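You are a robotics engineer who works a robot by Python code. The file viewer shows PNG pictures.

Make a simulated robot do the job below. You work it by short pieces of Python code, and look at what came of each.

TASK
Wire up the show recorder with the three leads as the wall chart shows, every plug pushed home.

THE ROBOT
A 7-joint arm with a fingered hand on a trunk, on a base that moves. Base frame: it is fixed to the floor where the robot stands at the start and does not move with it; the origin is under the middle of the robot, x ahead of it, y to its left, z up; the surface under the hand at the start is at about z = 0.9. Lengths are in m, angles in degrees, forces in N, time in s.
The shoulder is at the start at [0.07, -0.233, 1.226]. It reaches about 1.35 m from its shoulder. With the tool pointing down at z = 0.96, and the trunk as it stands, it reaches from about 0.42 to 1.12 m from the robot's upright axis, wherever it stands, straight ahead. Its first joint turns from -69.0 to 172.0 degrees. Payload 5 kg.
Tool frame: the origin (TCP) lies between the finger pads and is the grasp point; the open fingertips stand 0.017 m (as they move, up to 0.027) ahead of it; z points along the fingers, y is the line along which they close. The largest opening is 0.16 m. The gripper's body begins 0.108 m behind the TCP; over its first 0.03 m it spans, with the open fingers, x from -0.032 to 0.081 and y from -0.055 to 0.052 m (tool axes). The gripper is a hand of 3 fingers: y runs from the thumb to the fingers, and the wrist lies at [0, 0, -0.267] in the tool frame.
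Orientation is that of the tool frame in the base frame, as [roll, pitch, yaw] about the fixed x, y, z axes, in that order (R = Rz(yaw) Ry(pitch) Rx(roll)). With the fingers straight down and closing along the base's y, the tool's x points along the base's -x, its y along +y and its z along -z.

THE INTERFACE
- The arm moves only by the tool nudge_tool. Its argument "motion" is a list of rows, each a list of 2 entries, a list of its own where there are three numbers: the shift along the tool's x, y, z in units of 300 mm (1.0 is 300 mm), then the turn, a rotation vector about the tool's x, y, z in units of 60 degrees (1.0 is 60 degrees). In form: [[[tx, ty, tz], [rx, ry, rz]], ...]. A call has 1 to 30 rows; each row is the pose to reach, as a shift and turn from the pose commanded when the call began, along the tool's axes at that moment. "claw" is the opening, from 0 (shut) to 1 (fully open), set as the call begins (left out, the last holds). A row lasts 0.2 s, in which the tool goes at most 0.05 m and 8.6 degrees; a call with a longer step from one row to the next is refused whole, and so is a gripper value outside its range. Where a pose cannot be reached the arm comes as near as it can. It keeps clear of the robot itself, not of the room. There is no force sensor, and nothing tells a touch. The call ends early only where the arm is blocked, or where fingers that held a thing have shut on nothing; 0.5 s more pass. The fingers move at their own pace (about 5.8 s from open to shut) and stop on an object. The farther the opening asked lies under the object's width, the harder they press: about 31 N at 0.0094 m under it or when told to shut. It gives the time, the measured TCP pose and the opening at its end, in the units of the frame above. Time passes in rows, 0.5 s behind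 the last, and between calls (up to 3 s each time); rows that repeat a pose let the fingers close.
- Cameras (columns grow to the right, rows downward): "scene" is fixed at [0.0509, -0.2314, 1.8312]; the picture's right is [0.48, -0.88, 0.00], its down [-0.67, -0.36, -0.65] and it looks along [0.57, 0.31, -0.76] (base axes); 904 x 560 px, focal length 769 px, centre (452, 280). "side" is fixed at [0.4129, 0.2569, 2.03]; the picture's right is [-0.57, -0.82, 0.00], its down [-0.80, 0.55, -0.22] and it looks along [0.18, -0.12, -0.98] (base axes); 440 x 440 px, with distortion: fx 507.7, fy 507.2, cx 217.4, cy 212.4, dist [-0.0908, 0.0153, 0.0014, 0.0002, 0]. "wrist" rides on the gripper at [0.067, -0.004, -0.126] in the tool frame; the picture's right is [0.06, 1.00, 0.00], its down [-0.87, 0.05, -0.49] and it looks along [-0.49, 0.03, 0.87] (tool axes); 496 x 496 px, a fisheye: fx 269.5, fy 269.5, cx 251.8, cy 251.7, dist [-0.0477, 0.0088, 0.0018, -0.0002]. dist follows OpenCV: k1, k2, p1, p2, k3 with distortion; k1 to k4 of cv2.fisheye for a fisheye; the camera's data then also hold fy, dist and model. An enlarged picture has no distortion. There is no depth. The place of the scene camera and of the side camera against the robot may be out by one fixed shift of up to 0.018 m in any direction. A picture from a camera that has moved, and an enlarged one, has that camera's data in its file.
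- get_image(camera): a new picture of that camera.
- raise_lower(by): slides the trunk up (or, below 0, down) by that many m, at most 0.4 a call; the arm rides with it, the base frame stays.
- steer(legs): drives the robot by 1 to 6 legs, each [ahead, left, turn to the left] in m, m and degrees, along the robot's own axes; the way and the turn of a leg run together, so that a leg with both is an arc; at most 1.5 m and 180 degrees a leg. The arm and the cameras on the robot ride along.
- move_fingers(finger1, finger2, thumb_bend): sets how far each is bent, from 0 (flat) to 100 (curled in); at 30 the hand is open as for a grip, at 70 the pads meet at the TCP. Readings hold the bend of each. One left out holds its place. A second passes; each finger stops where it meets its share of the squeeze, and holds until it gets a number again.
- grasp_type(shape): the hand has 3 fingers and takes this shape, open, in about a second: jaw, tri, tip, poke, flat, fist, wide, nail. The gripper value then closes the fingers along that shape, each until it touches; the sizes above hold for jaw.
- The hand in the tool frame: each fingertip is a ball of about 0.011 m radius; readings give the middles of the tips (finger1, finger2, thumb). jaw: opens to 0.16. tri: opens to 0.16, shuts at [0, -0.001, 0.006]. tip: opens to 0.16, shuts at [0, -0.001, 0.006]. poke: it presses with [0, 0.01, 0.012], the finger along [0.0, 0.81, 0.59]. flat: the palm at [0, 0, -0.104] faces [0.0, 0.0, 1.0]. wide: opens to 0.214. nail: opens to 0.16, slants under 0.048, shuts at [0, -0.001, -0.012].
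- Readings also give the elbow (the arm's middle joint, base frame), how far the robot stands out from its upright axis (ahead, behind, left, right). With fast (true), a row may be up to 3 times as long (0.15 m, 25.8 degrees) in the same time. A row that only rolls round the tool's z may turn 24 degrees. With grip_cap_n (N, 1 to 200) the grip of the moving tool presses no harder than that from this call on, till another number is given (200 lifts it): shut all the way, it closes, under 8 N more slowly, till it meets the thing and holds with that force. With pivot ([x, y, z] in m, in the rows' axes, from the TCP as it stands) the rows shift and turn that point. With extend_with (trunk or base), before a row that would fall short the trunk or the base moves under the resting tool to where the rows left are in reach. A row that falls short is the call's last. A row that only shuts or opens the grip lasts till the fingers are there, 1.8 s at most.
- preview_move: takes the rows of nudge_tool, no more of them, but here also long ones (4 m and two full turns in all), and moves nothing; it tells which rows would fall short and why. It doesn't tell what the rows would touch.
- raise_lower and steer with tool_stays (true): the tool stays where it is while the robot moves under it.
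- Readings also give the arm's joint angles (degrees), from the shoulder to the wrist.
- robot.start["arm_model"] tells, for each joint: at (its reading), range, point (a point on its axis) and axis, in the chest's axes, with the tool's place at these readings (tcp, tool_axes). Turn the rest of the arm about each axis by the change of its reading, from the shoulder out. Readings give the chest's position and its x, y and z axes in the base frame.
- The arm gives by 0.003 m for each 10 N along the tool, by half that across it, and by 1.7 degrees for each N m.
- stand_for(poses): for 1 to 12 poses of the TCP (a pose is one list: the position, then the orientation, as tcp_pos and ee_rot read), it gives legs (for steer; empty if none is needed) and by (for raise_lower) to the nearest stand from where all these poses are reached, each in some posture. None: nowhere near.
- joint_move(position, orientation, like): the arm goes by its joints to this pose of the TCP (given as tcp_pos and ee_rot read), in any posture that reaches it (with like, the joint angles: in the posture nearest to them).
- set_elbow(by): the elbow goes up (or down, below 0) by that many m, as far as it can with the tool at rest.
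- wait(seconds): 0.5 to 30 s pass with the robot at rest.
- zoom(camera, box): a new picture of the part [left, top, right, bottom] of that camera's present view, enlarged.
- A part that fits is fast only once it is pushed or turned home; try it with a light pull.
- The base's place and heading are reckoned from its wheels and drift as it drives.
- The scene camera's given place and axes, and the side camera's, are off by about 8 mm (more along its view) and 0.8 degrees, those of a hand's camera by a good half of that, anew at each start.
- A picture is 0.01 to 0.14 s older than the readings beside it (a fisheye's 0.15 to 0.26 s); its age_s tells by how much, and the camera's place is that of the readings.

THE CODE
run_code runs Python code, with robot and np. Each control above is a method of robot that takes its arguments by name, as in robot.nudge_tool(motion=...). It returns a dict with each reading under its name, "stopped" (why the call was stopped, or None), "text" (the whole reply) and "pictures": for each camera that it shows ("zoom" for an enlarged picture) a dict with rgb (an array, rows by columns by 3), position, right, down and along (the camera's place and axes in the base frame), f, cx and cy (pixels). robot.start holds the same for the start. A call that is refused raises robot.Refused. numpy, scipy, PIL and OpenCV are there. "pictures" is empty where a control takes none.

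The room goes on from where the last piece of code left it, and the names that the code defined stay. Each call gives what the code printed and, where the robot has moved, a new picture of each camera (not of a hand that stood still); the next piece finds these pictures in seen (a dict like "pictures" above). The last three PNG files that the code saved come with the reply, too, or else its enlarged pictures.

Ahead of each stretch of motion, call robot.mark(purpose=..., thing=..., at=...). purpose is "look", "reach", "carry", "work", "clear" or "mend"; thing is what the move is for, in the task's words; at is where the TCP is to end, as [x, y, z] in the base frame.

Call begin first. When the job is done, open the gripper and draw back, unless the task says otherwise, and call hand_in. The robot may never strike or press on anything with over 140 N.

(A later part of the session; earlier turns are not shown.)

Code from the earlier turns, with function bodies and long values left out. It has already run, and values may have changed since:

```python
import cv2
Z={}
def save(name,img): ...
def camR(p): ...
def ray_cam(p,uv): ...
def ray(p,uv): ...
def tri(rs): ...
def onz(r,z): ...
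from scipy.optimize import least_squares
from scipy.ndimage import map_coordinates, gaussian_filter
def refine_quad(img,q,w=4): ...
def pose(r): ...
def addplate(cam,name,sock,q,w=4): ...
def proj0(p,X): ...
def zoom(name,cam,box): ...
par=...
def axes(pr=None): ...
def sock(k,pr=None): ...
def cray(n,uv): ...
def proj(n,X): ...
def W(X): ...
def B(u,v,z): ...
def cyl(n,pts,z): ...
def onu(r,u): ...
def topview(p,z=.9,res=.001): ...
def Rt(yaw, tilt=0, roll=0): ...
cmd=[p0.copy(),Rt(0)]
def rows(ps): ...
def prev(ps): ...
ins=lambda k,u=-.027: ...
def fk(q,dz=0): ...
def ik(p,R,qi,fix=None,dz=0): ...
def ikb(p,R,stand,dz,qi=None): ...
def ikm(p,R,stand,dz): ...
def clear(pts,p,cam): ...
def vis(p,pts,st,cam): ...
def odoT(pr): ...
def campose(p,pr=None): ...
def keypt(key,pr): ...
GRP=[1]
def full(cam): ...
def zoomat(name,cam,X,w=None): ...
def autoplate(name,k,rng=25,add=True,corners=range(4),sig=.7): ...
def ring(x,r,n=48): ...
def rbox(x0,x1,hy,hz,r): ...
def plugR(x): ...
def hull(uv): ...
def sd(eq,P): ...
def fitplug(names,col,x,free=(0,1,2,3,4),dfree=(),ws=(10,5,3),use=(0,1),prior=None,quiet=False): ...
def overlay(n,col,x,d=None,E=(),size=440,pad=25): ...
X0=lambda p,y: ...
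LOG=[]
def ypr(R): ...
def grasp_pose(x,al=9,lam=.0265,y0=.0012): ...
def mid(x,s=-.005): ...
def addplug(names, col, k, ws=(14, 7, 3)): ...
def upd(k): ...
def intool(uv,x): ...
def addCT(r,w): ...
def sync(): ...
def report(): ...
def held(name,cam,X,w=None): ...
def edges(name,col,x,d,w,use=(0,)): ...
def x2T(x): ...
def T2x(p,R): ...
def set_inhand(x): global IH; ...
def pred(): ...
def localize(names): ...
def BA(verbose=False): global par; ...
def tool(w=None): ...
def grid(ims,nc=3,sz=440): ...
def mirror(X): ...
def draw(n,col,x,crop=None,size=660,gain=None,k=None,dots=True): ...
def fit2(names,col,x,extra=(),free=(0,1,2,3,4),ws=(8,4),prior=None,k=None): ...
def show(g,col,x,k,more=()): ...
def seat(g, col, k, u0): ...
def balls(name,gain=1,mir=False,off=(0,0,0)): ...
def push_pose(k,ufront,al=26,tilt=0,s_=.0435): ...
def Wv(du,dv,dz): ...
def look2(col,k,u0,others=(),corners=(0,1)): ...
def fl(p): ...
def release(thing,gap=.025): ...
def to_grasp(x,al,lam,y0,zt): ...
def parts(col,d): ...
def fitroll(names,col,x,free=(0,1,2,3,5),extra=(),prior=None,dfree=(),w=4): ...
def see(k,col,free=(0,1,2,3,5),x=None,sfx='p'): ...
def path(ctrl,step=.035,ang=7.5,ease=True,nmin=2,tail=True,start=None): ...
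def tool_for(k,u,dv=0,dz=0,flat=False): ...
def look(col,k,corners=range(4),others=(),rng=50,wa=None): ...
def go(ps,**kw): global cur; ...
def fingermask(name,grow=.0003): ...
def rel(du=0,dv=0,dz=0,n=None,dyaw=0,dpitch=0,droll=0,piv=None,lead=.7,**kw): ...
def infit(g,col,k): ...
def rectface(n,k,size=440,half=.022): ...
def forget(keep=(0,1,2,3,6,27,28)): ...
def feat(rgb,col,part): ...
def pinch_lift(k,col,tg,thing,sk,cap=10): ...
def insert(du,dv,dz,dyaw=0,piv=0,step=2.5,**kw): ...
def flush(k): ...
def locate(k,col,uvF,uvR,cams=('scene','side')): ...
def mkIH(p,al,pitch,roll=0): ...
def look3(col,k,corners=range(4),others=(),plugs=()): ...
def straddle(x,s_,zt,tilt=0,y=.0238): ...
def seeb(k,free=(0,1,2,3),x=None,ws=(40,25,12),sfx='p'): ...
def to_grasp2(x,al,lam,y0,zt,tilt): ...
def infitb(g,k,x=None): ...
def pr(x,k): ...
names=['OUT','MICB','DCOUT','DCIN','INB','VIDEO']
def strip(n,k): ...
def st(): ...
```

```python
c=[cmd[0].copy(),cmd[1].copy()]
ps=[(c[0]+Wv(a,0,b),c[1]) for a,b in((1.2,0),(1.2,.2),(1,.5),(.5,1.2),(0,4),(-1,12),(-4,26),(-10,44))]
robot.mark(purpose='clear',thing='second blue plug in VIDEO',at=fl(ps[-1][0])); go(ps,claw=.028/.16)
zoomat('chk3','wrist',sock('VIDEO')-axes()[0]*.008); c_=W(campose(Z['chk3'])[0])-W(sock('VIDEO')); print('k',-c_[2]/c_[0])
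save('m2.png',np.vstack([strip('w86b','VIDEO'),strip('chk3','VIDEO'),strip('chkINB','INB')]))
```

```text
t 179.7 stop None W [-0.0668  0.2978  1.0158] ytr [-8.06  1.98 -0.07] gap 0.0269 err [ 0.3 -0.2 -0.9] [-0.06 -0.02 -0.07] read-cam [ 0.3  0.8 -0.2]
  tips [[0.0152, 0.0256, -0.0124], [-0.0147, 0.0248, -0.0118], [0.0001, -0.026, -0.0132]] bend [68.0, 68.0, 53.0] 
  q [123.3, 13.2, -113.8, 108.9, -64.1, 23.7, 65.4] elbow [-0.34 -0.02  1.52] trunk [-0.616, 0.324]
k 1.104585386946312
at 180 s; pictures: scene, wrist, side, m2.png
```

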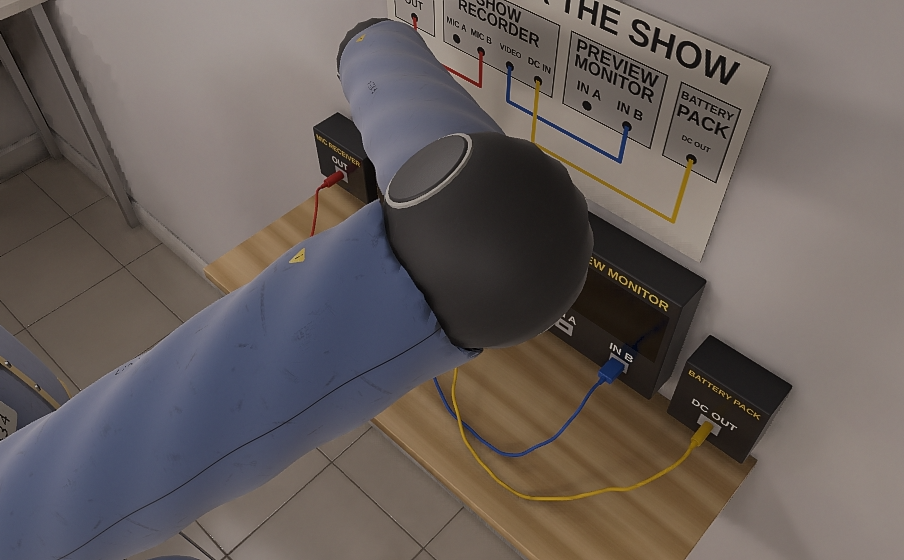

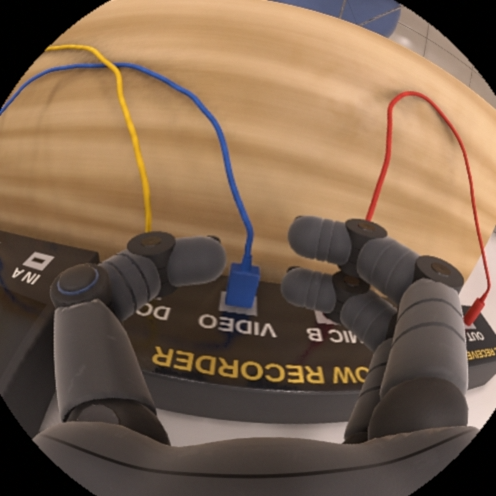

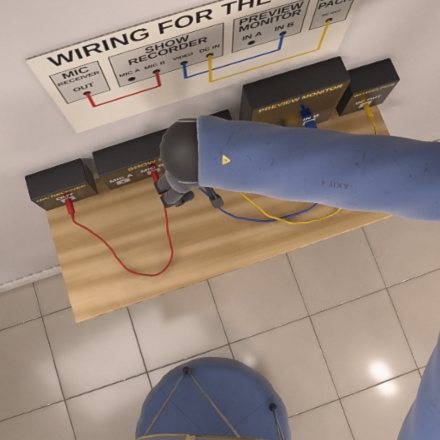

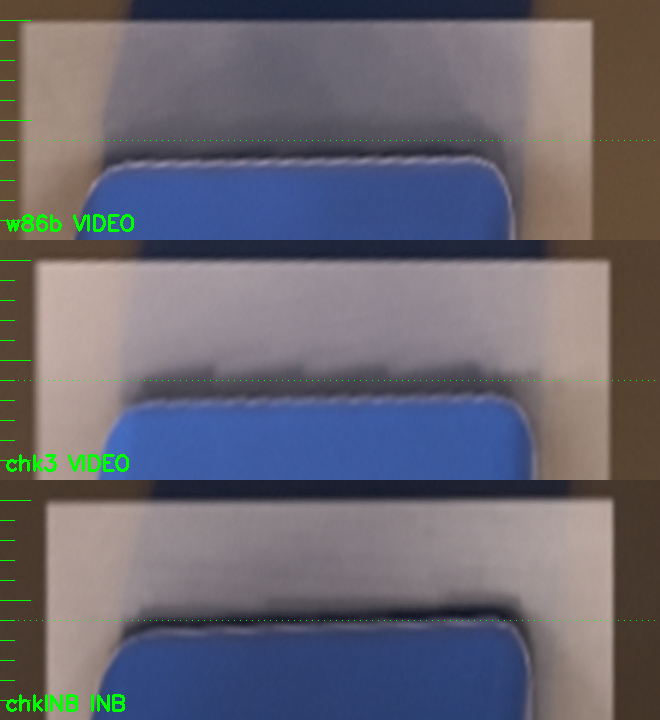

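```python
end=B(-.19,.29,1.10)
ps=path([(B(-.09,.297,1.06),Rt(-9,2,0)),(end,Rt(-13,2,0))],step=.02)
print(len(ps),prev(ps))
robot.mark(purpose='clear',thing='hand away from the show recorder',at=fl(end))
go(ps,claw=1,grip_cap_n=200)
ims=[]
for k in names:
    zoomat('fw'+k,'wrist',sock(k)-axes()[0]*.008); zoomat('fs'+k,'scene',sock(k)-axes()[0]*.008); zoomat('fi'+k,'side',sock(k)-axes()[0]*.008)
def ctr(n,k,h):
    a=Z[n]['rgb']; u,v=np.int32(proj(n,sock(k)-axes()[0]*.008)); H,Wd=a.shape[:2]; u=np.clip(u,h,Wd-h); v=np.clip(v,h,H-h); return a[v-h:v+h,u-h:u+h]
save('m1.png',grid([ctr('fw'+k,k,180) for k in names],3,440))
save('m2.png',grid([ctr('fs'+k,k,140) for k in names],3,440))
save('m3.png',grid([ctr('fi'+k,k,110) for k in names],3,440))
```

```text
13 every row is in reach
fingertips at the last pose, as now bent (base frame): [[0.534, 0.178, 1.111], [0.563, 0.171, 1.111], [0.537, 0.125, 1.113]]
t 182.3 stop None W [-0.1909  0.2907  1.0993] ytr [-12.82   1.93  -0.24] gap 0.1592 err [-0.9  0.7 -0.7] [ 0.18 -0.07 -0.24] read-cam [ 0.2 -0.3  0.4]
  tips [[0.0152, 0.0901, 0.0059], [-0.0144, 0.0905, 0.0069], [0.0002, -0.0918, 0.0054]] bend [30.0, 29.0, 30.0] 
  q [131.1, 21.1, -106.5, 124.0, -67.3, 28.9, 78.7] elbow [-0.42 -0.07  1.57] trunk [-0.616, 0.324]
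at 182 s; pictures: scene, wrist, side, m1.png, m2.png, m3.png
```

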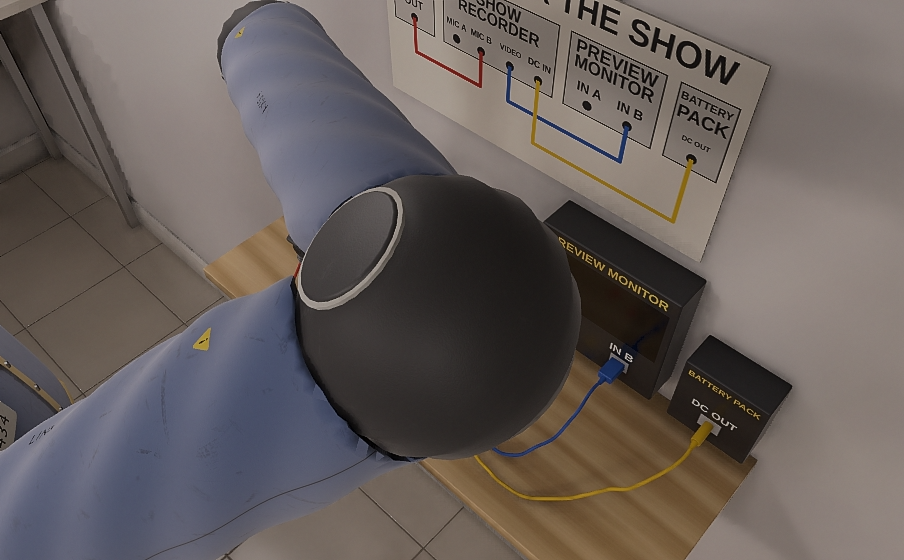

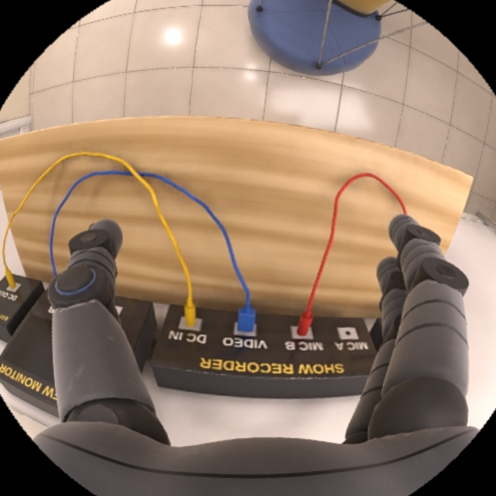

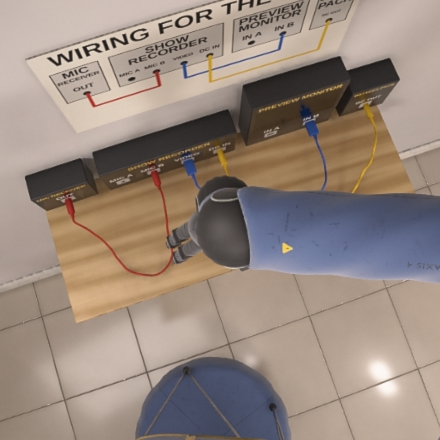

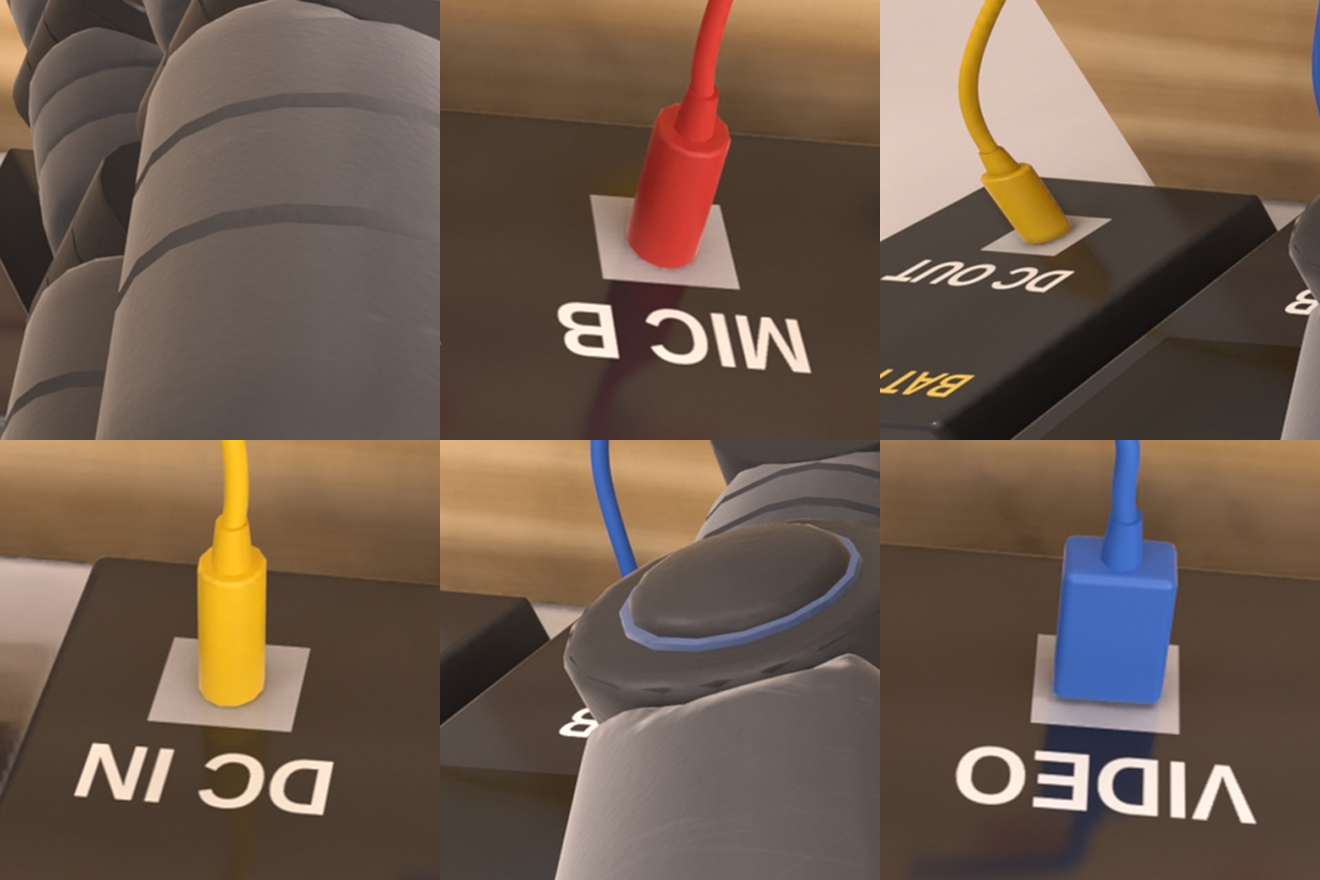

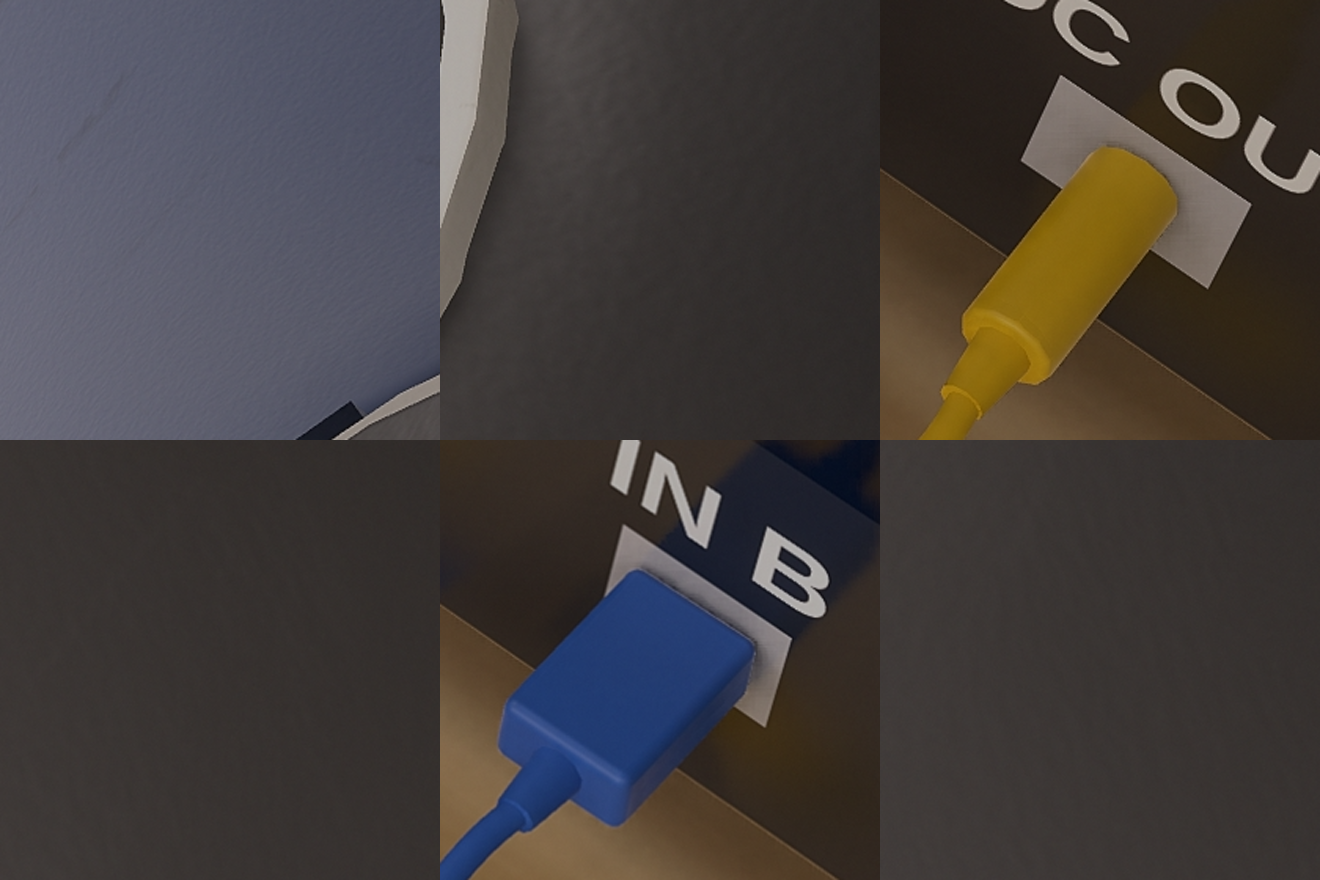

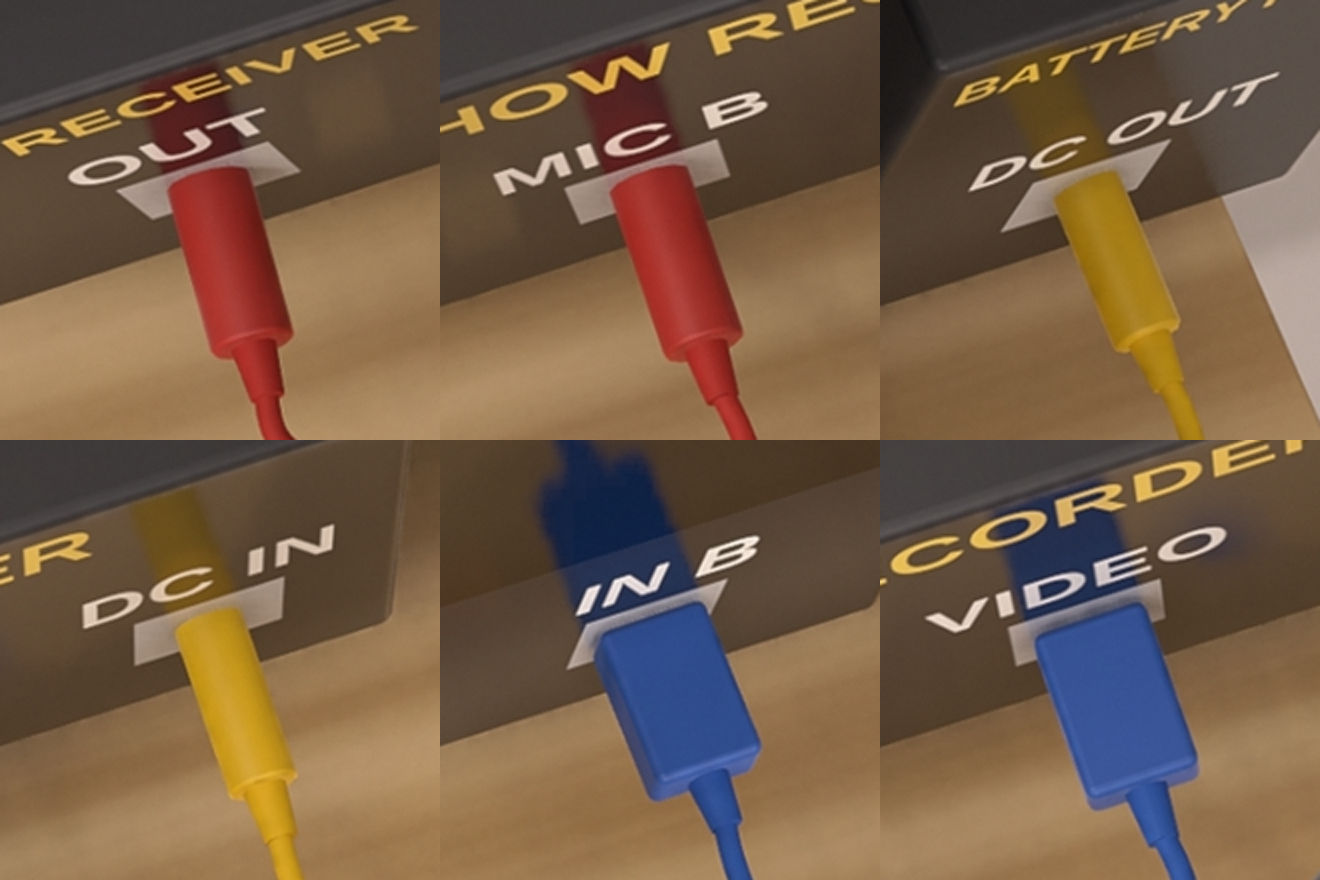

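```python
def kk(n,k):
    c=W(campose(Z[n])[0])-W(sock(k)); return round(-c[2]/c[0],2)
A=[('fi'+k,k) for k in names]; Bb=[('w14b','OUT'),('fwMICB','MICB'),('fsDCOUT','DCOUT'),('fwDCIN','DCIN'),('fsINB','INB'),('fwVIDEO','VIDEO')]
print([(n,kk(n,k)) for n,k in A+Bb])
def strip2(n,k):
    im=rectface(n,k,1200,.03); gr=gaussian_filter(im.astype(float).mean(2),2)
    pf=np.percentile(gr[:,420:780],20,axis=1); d=np.diff(pf); y0=280+np.argmax(d[280:500])
    s=im[y0-20:y0+200,270:930].copy(); cv2.putText(s,n+' k=%.2f'%kk(n,k),(5,210),0,.7,(0,255,0),2)
    for m in range(0,11): cv2.line(s,(0,20+20*m),(14 if m%5 else 30,20+20*m),(0,255,0),1)
    s[140,::6]=(0,255,0)
    return s
save('m1.png',np.hstack([np.vstack([strip2(*a) for a in c]) for c in (A,Bb)]))
# droop of the half-inserted red plug earlier, and of the seated plugs now
x0=np.r_[sock('OUT')+Wv(-10,0,-.8),par['wall'][0],0,0]
xx,d,i=fitplug(['w10a'],'red',x0,free=range(5),ws=(20,12,6,3),use=(0,)); pr(xx,'OUT')
for k in ('MICB','VIDEO','DCIN'): autoplate('fw'+k,k,30)
localize([])
for k,col in (('MICB','red'),('VIDEO','blue'),('DCIN','yellow')):
    x0=np.r_[sock(k)+Wv(0,0,-.3),par['wall'][0],0,0]
    xx,d,i=fitplug(['fw'+k,'fi'+k],col,x0,free=range(5),ws=(8,5,3),use=(0,),quiet=True); print(k,end=' '); pr(xx,k)
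for k,col in (('INB','blue'),('DCOUT','yellow')):
    x0=np.r_[sock(k)+Wv(0,0,-.3),par['wall'][0],0,0]
    xx,d,i=fitplug(['fs'+k,'fi'+k],col,x0,free=range(5),ws=(8,5,3),use=(0,),quiet=True); print(k,end=' '); pr(xx,k)
```

```text
[('fiOUT', np.float64(3.02)), ('fiMICB', np.float64(3.02)), ('fiDCOUT', np.float64(3.02)), ('fiDCIN', np.float64(3.02)), ('fiINB', np.float64(3.02)), ('fiVIDEO', np.float64(3.02)), ('w14b', np.float64(1.19)), ('fwMICB', np.float64(0.9)), ('fsDCOUT', np.float64(1.49)), ('fwDCIN', np.float64(0.9)), ('fsINB', np.float64(1.49)), ('fwVIDEO', np.float64(0.9))]
red front [0.7875 0.3677 0.9843] W [-0.0136  0.5657  0.9843] ypr [-14.5   0.8   0. ] dims [0.0075 0.0323 0.0032 0.03  ] med 0.25 n 135
front-sock [-13.6  -0.4   0.7] tip-sock [-4.6 -0.2  0.8] ypr err [1.1 0.8 0. ]
fwMICB MICB shift [ 8.3 -5.8] score 42.0 shape 3.2
fwVIDEO VIDEO shift [ 8.1 -5.5] score 39.0 shape 1.3
fwDCIN DCIN shift [ 7.3 -4.4] score 43.0 shape 0.5
G96 [ 1.026  -1.5383 -0.1097 -1.1974 -1.1948  1.9705] +- [0.67 0.95 0.71 2.61 2.49 1.22] rms 1.3
MICB front-sock [-0.1 -0.2 -0. ] tip-sock [ 8.9 -0.2  0.2] ypr err [0.3 1.1 0. ]
VIDEO front-sock [-0.8 -0.1  0. ] tip-sock [8.2 0.  0.2] ypr err [0.5 1.1 0. ]
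DCIN front-sock [-0.5  0.1  0.2] tip-sock [8.5 0.  0.6] ypr err [-0.7  2.2  0. ]
INB front-sock [-0.2  0.2 -0.3] tip-sock [ 8.8  0.2 -0.5] ypr err [ 0.3 -1.   0. ]
DCOUT front-sock [-0.1 -0.1 -0.1] tip-sock [ 8.9 -0.   0.4] ypr err [0.3 3.2 0. ]
at 182 s; pictures: m1.png
```

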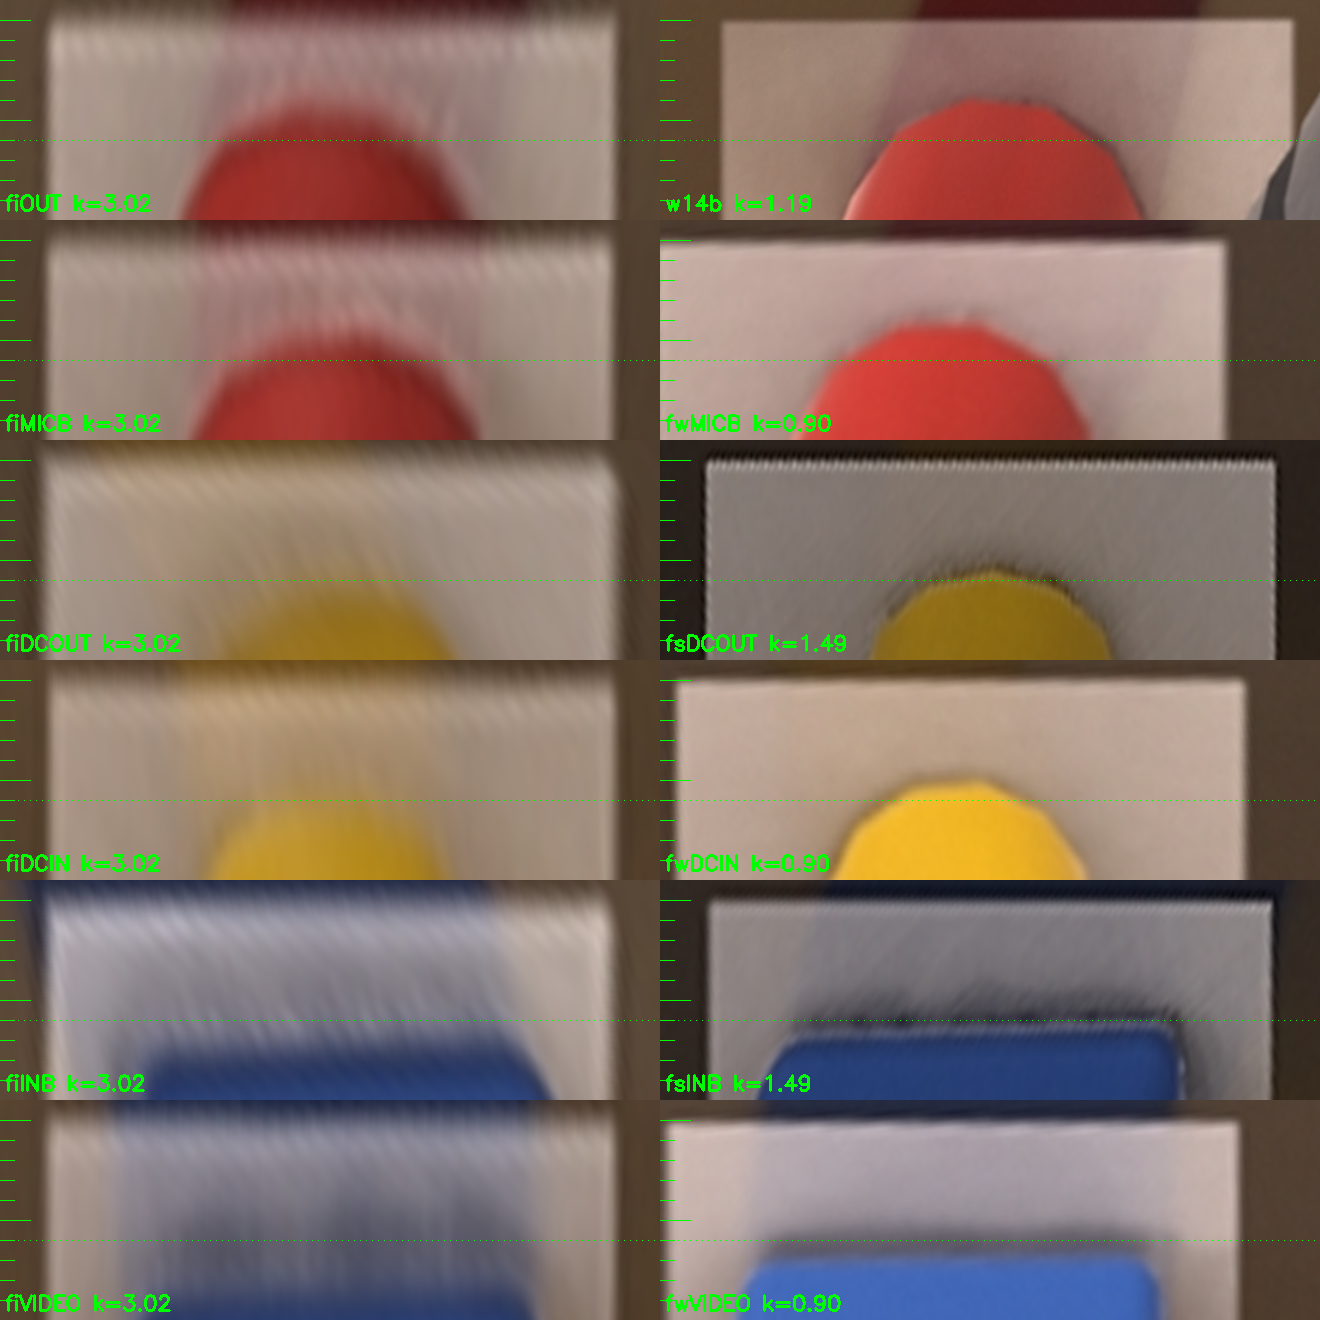

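```python
def fr(gi,cam): 
    r=LOG[gi+len(LOG)-GRP[0]-1]; return r['pictures'].get(cam)
print([ (gi, list(LOG[gi+len(LOG)-GRP[0]-1]['pictures'])) for gi in (15,48,60,90,96)])
print([n for n,p in Z.items() if p.get('cam') in('scene','side')])
```

```text
[(15, []), (48, []), (60, []), (90, []), (96, [])]
['s_l', 's_m', 's_r', 's_p', 's_p2', 's_all', 'd1', 'd2', 'd3', 'd4', 'd5', 'd6', 'd7', 'f1', 'f2', 'sDC', 'sRR', 's4', 's5', 'd6b', 's6', 's9', 'sw11', 'sw12', 'sw13', 'sw14', 's14', 's17', 'd17', 's23', 'd23', 's25', 'sw30', 'sw31', 'sw32', 'sw33', 'd37', 'sw45', 'scyL47', 'siyL47', 'd53', 'dw58', 'sw58', 'scbL72', 'sibL72', 'fsOUT', 'fsINB', 'fsDCOUT', 'fiOUT', 'fsMICB', 'fiMICB', 'fiDCOUT', 'fsDCIN', 'fiDCIN', 'fiINB', 'fsVIDEO', 'fiVIDEO']
at 182 s; pictures: none, as the robot has not moved
```

```python
def edge_line(F,xs,y0,h,sign,horiz=True):
    pts=[]
    for x_ in xs:
        c=int(round(y0(x_) if callable(y0) else y0)); pf=(F[c-h:c+h+1,x_-3:x_+4].mean(1) if horiz else F[x_-3:x_+4,c-h:c+h+1].mean(0)); d=sign*np.gradient(pf); j=1+np.argmax(d[1:-1])
        pts.append((x_,c-h+j+.5*(d[j-1]-d[j+1])/(d[j-1]-2*d[j]+d[j+1]-1e-9)))
    pts=np.array(pts); so=least_squares(lambda q:q[0]*(pts[:,0]-600)+q[1]-pts[:,1],[0,np.median(pts[:,1])],loss='soft_l1',f_scale=.5); return so.x
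def meas(n,k):
    im=gaussian_filter(rectface(n,k,1200,.03).astype(float),(1.5,1.5,0)); gr=im.mean(2); bl=(im[...,2]-im[...,0])
    pf=np.percentile(gr[:,420:780],20,axis=1); y0=280+np.argmax(np.diff(pf)[280:440])
    top=edge_line(gr,range(430,780,8),y0,10,1)
    pf=gr[y0+15:y0+60].mean(0); xr=800+np.argmin(np.diff(pf)[800:980]); ri=edge_line(gr,range(y0+15,y0+200,6),xr,8,-1,False); xr=ri[1]+ri[0]*(y0+120-600); xc=int(xr-283)
    fr_=edge_line(bl,range(xc-150,xc+150,6),y0+138,24,1)
    c=W(campose(Z[n])[0])-W(sock(k))
    d=((fr_[1]-top[1])+(fr_[0]-top[0])*(xc-600))/20
    return 'k %.2f kv %.2f edge %.2f slope %.2f'%(-c[2]/c[0],c[1]/c[0],d,-np.degrees(fr_[0]-top[0]))
for n in ('w81b','w82b','w83b','w84b','chkVIDEO','w86b','w87b','w88b','chk2','chk2m','w90b','w91b','w92b','w93b','w94b','chk3','fwVIDEO'):
    try: print(n.ljust(9),meas(n,'VIDEO'))
    except Exception as e: print(n,e)
for n in ('w71b','w72b','chkINB','fsINB'): print(n.ljust(9),meas(n,'INB'))
G0=GRP[0]
for n in ('chkVIDEO','w86p','chk2','w90a','chk3','fwVIDEO'):
    GRP[0]=Z[n]['grp']
    if n in('w86p','chk3'): autoplate(n,'VIDEO',40); localize([])
    x0=np.r_[sock('VIDEO')+Wv(-.7,0,-.3),par['wall'][0],0,0]
    xy,d,i=fitplug([n],'blue',x0,free=(0,1,3),ws=(8,5,3),use=(0,),quiet=True); print(n,end=' '); pr(xy,'VIDEO')
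GRP[0]=G0
```

```text
w81b      k 1.21 kv 0.20 edge 7.18 slope 2.22
w82b      k 1.24 kv 0.19 edge 6.80 slope 1.10
w83b      k 1.24 kv 0.18 edge 6.88 slope 0.94
w84b      k 1.24 kv 0.18 edge 7.01 slope 1.00
chkVIDEO  k 1.34 kv 0.19 edge 7.38 slope 0.77
w86b      k 1.16 kv 0.15 edge 7.24 slope 0.80
w87b      k 1.19 kv 0.15 edge 7.34 slope 0.82
w88b      k 1.27 kv 0.17 edge 7.47 slope 0.33
chk2      k 1.39 kv 0.14 edge 7.57 slope 0.68
chk2m     k 1.39 kv 0.14 edge 7.58 slope 0.64
w90b      k 0.83 kv 0.12 edge 6.65 slope 0.82
w91b      k 0.86 kv 0.12 edge 6.75 slope 0.68
w92b      k 0.88 kv 0.13 edge 6.54 slope 0.58
w93b      k 0.88 kv 0.13 edge 6.32 slope 0.44
w94b      k 0.88 kv 0.12 edge 6.25 slope 0.81
chk3      k 1.10 kv 0.11 edge 7.06 slope 0.88
fwVIDEO   k 0.90 kv 0.07 edge 6.77 slope 0.60
w71b      k 1.13 kv 0.22 edge 6.33 slope 2.91
w72b      k 1.13 kv 0.20 edge 6.28 slope 2.18
chkINB    k 1.27 kv 0.22 edge 6.52 slope 1.62
fsINB     k 1.49 kv 0.42 edge 6.58 slope 1.87
chkVIDEO front-sock [-0.7  0.2 -0.3] tip-sock [ 8.3  0.3 -0.3] ypr err [0.8 0.  0. ]
w86p VIDEO shift [  8.4 -11.3] score 36.0 shape 2.3
G86 [ 0.5448 -1.0478  1.6983  0.5213 -1.0887 -0.3939] +- [0.49 0.46 0.45 2.77 2.77 2.55] rms 0.74
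w86p front-sock [-0.8  0.2 -0.3] tip-sock [ 8.2  0.3 -0.3] ypr err [0.7 0.  0. ]
chk2 front-sock [-0.8  0.3 -0.3] tip-sock [ 8.2  0.3 -0.3] ypr err [0.4 0.  0. ]
w90a front-sock [-0.5  0.3 -0.3] tip-sock [ 8.5  0.5 -0.3] ypr err [1. 0. 0.]
chk3 VIDEO shift [2.5 2.6] score 39.0 shape 1.9
G95 [ 1.5376 -0.5138 -2.4958 -0.9001 -0.3052  1.0349] +- [0.64 0.54 0.56 2.89 2.49 2.5 ] rms 0.64
chk3 front-sock [-0.5  0.  -0.3] tip-sock [ 8.5  0.1 -0.3] ypr err [0.6 0.  0. ]
fwVIDEO front-sock [-0.7 -0.  -0.3] tip-sock [ 8.3  0.  -0.3] ypr err [0.5 0.  0. ]
at 182 s; pictures: none, as the robot has not moved
```

```python
ims=[rectface('w78b','VIDEO',440,.012),rectface('w67b','INB',440,.012),rectface('w58INB','INB',440,.012),Z['w74p']['rgb'],Z['w61p']['rgb'],Z['w58bR']['rgb'],Z['w78a']['rgb'],Z['w67a']['rgb'],Z['w60p']['rgb']]
save('m1.png',grid(ims,3,440))
```

```text
at 182 s; pictures: m1.png
```

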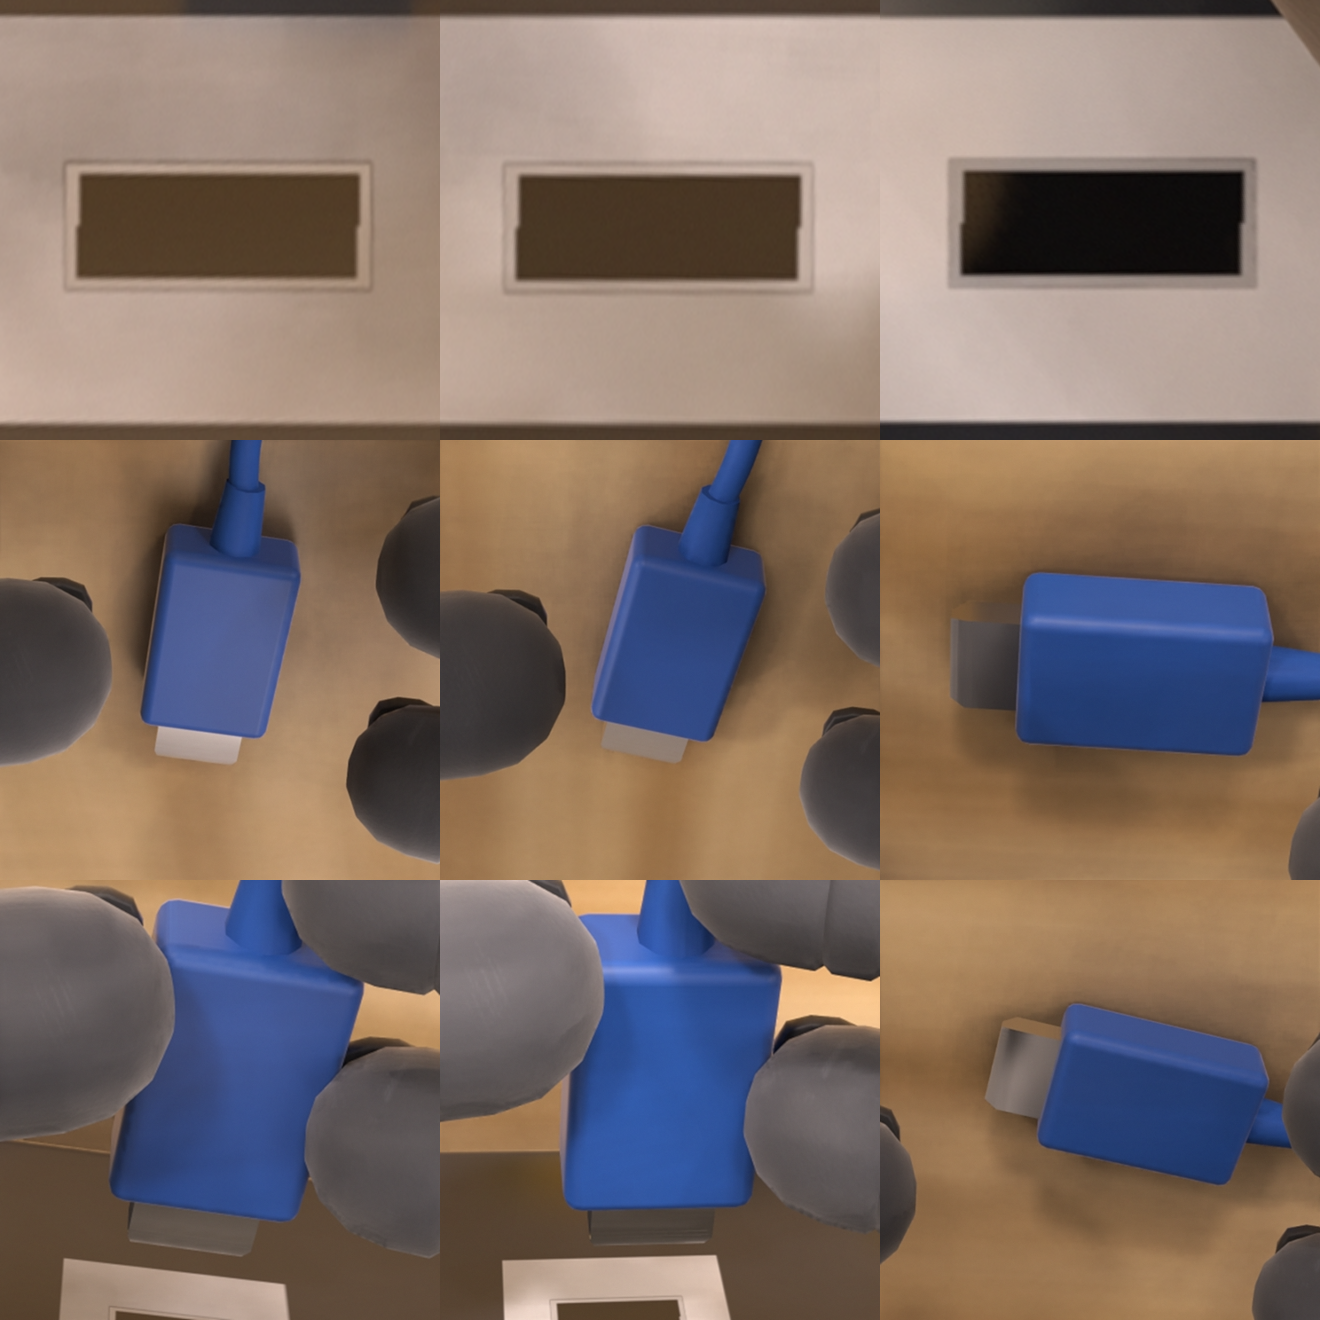

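Request:
hand_in()

```text
Handed in.
```

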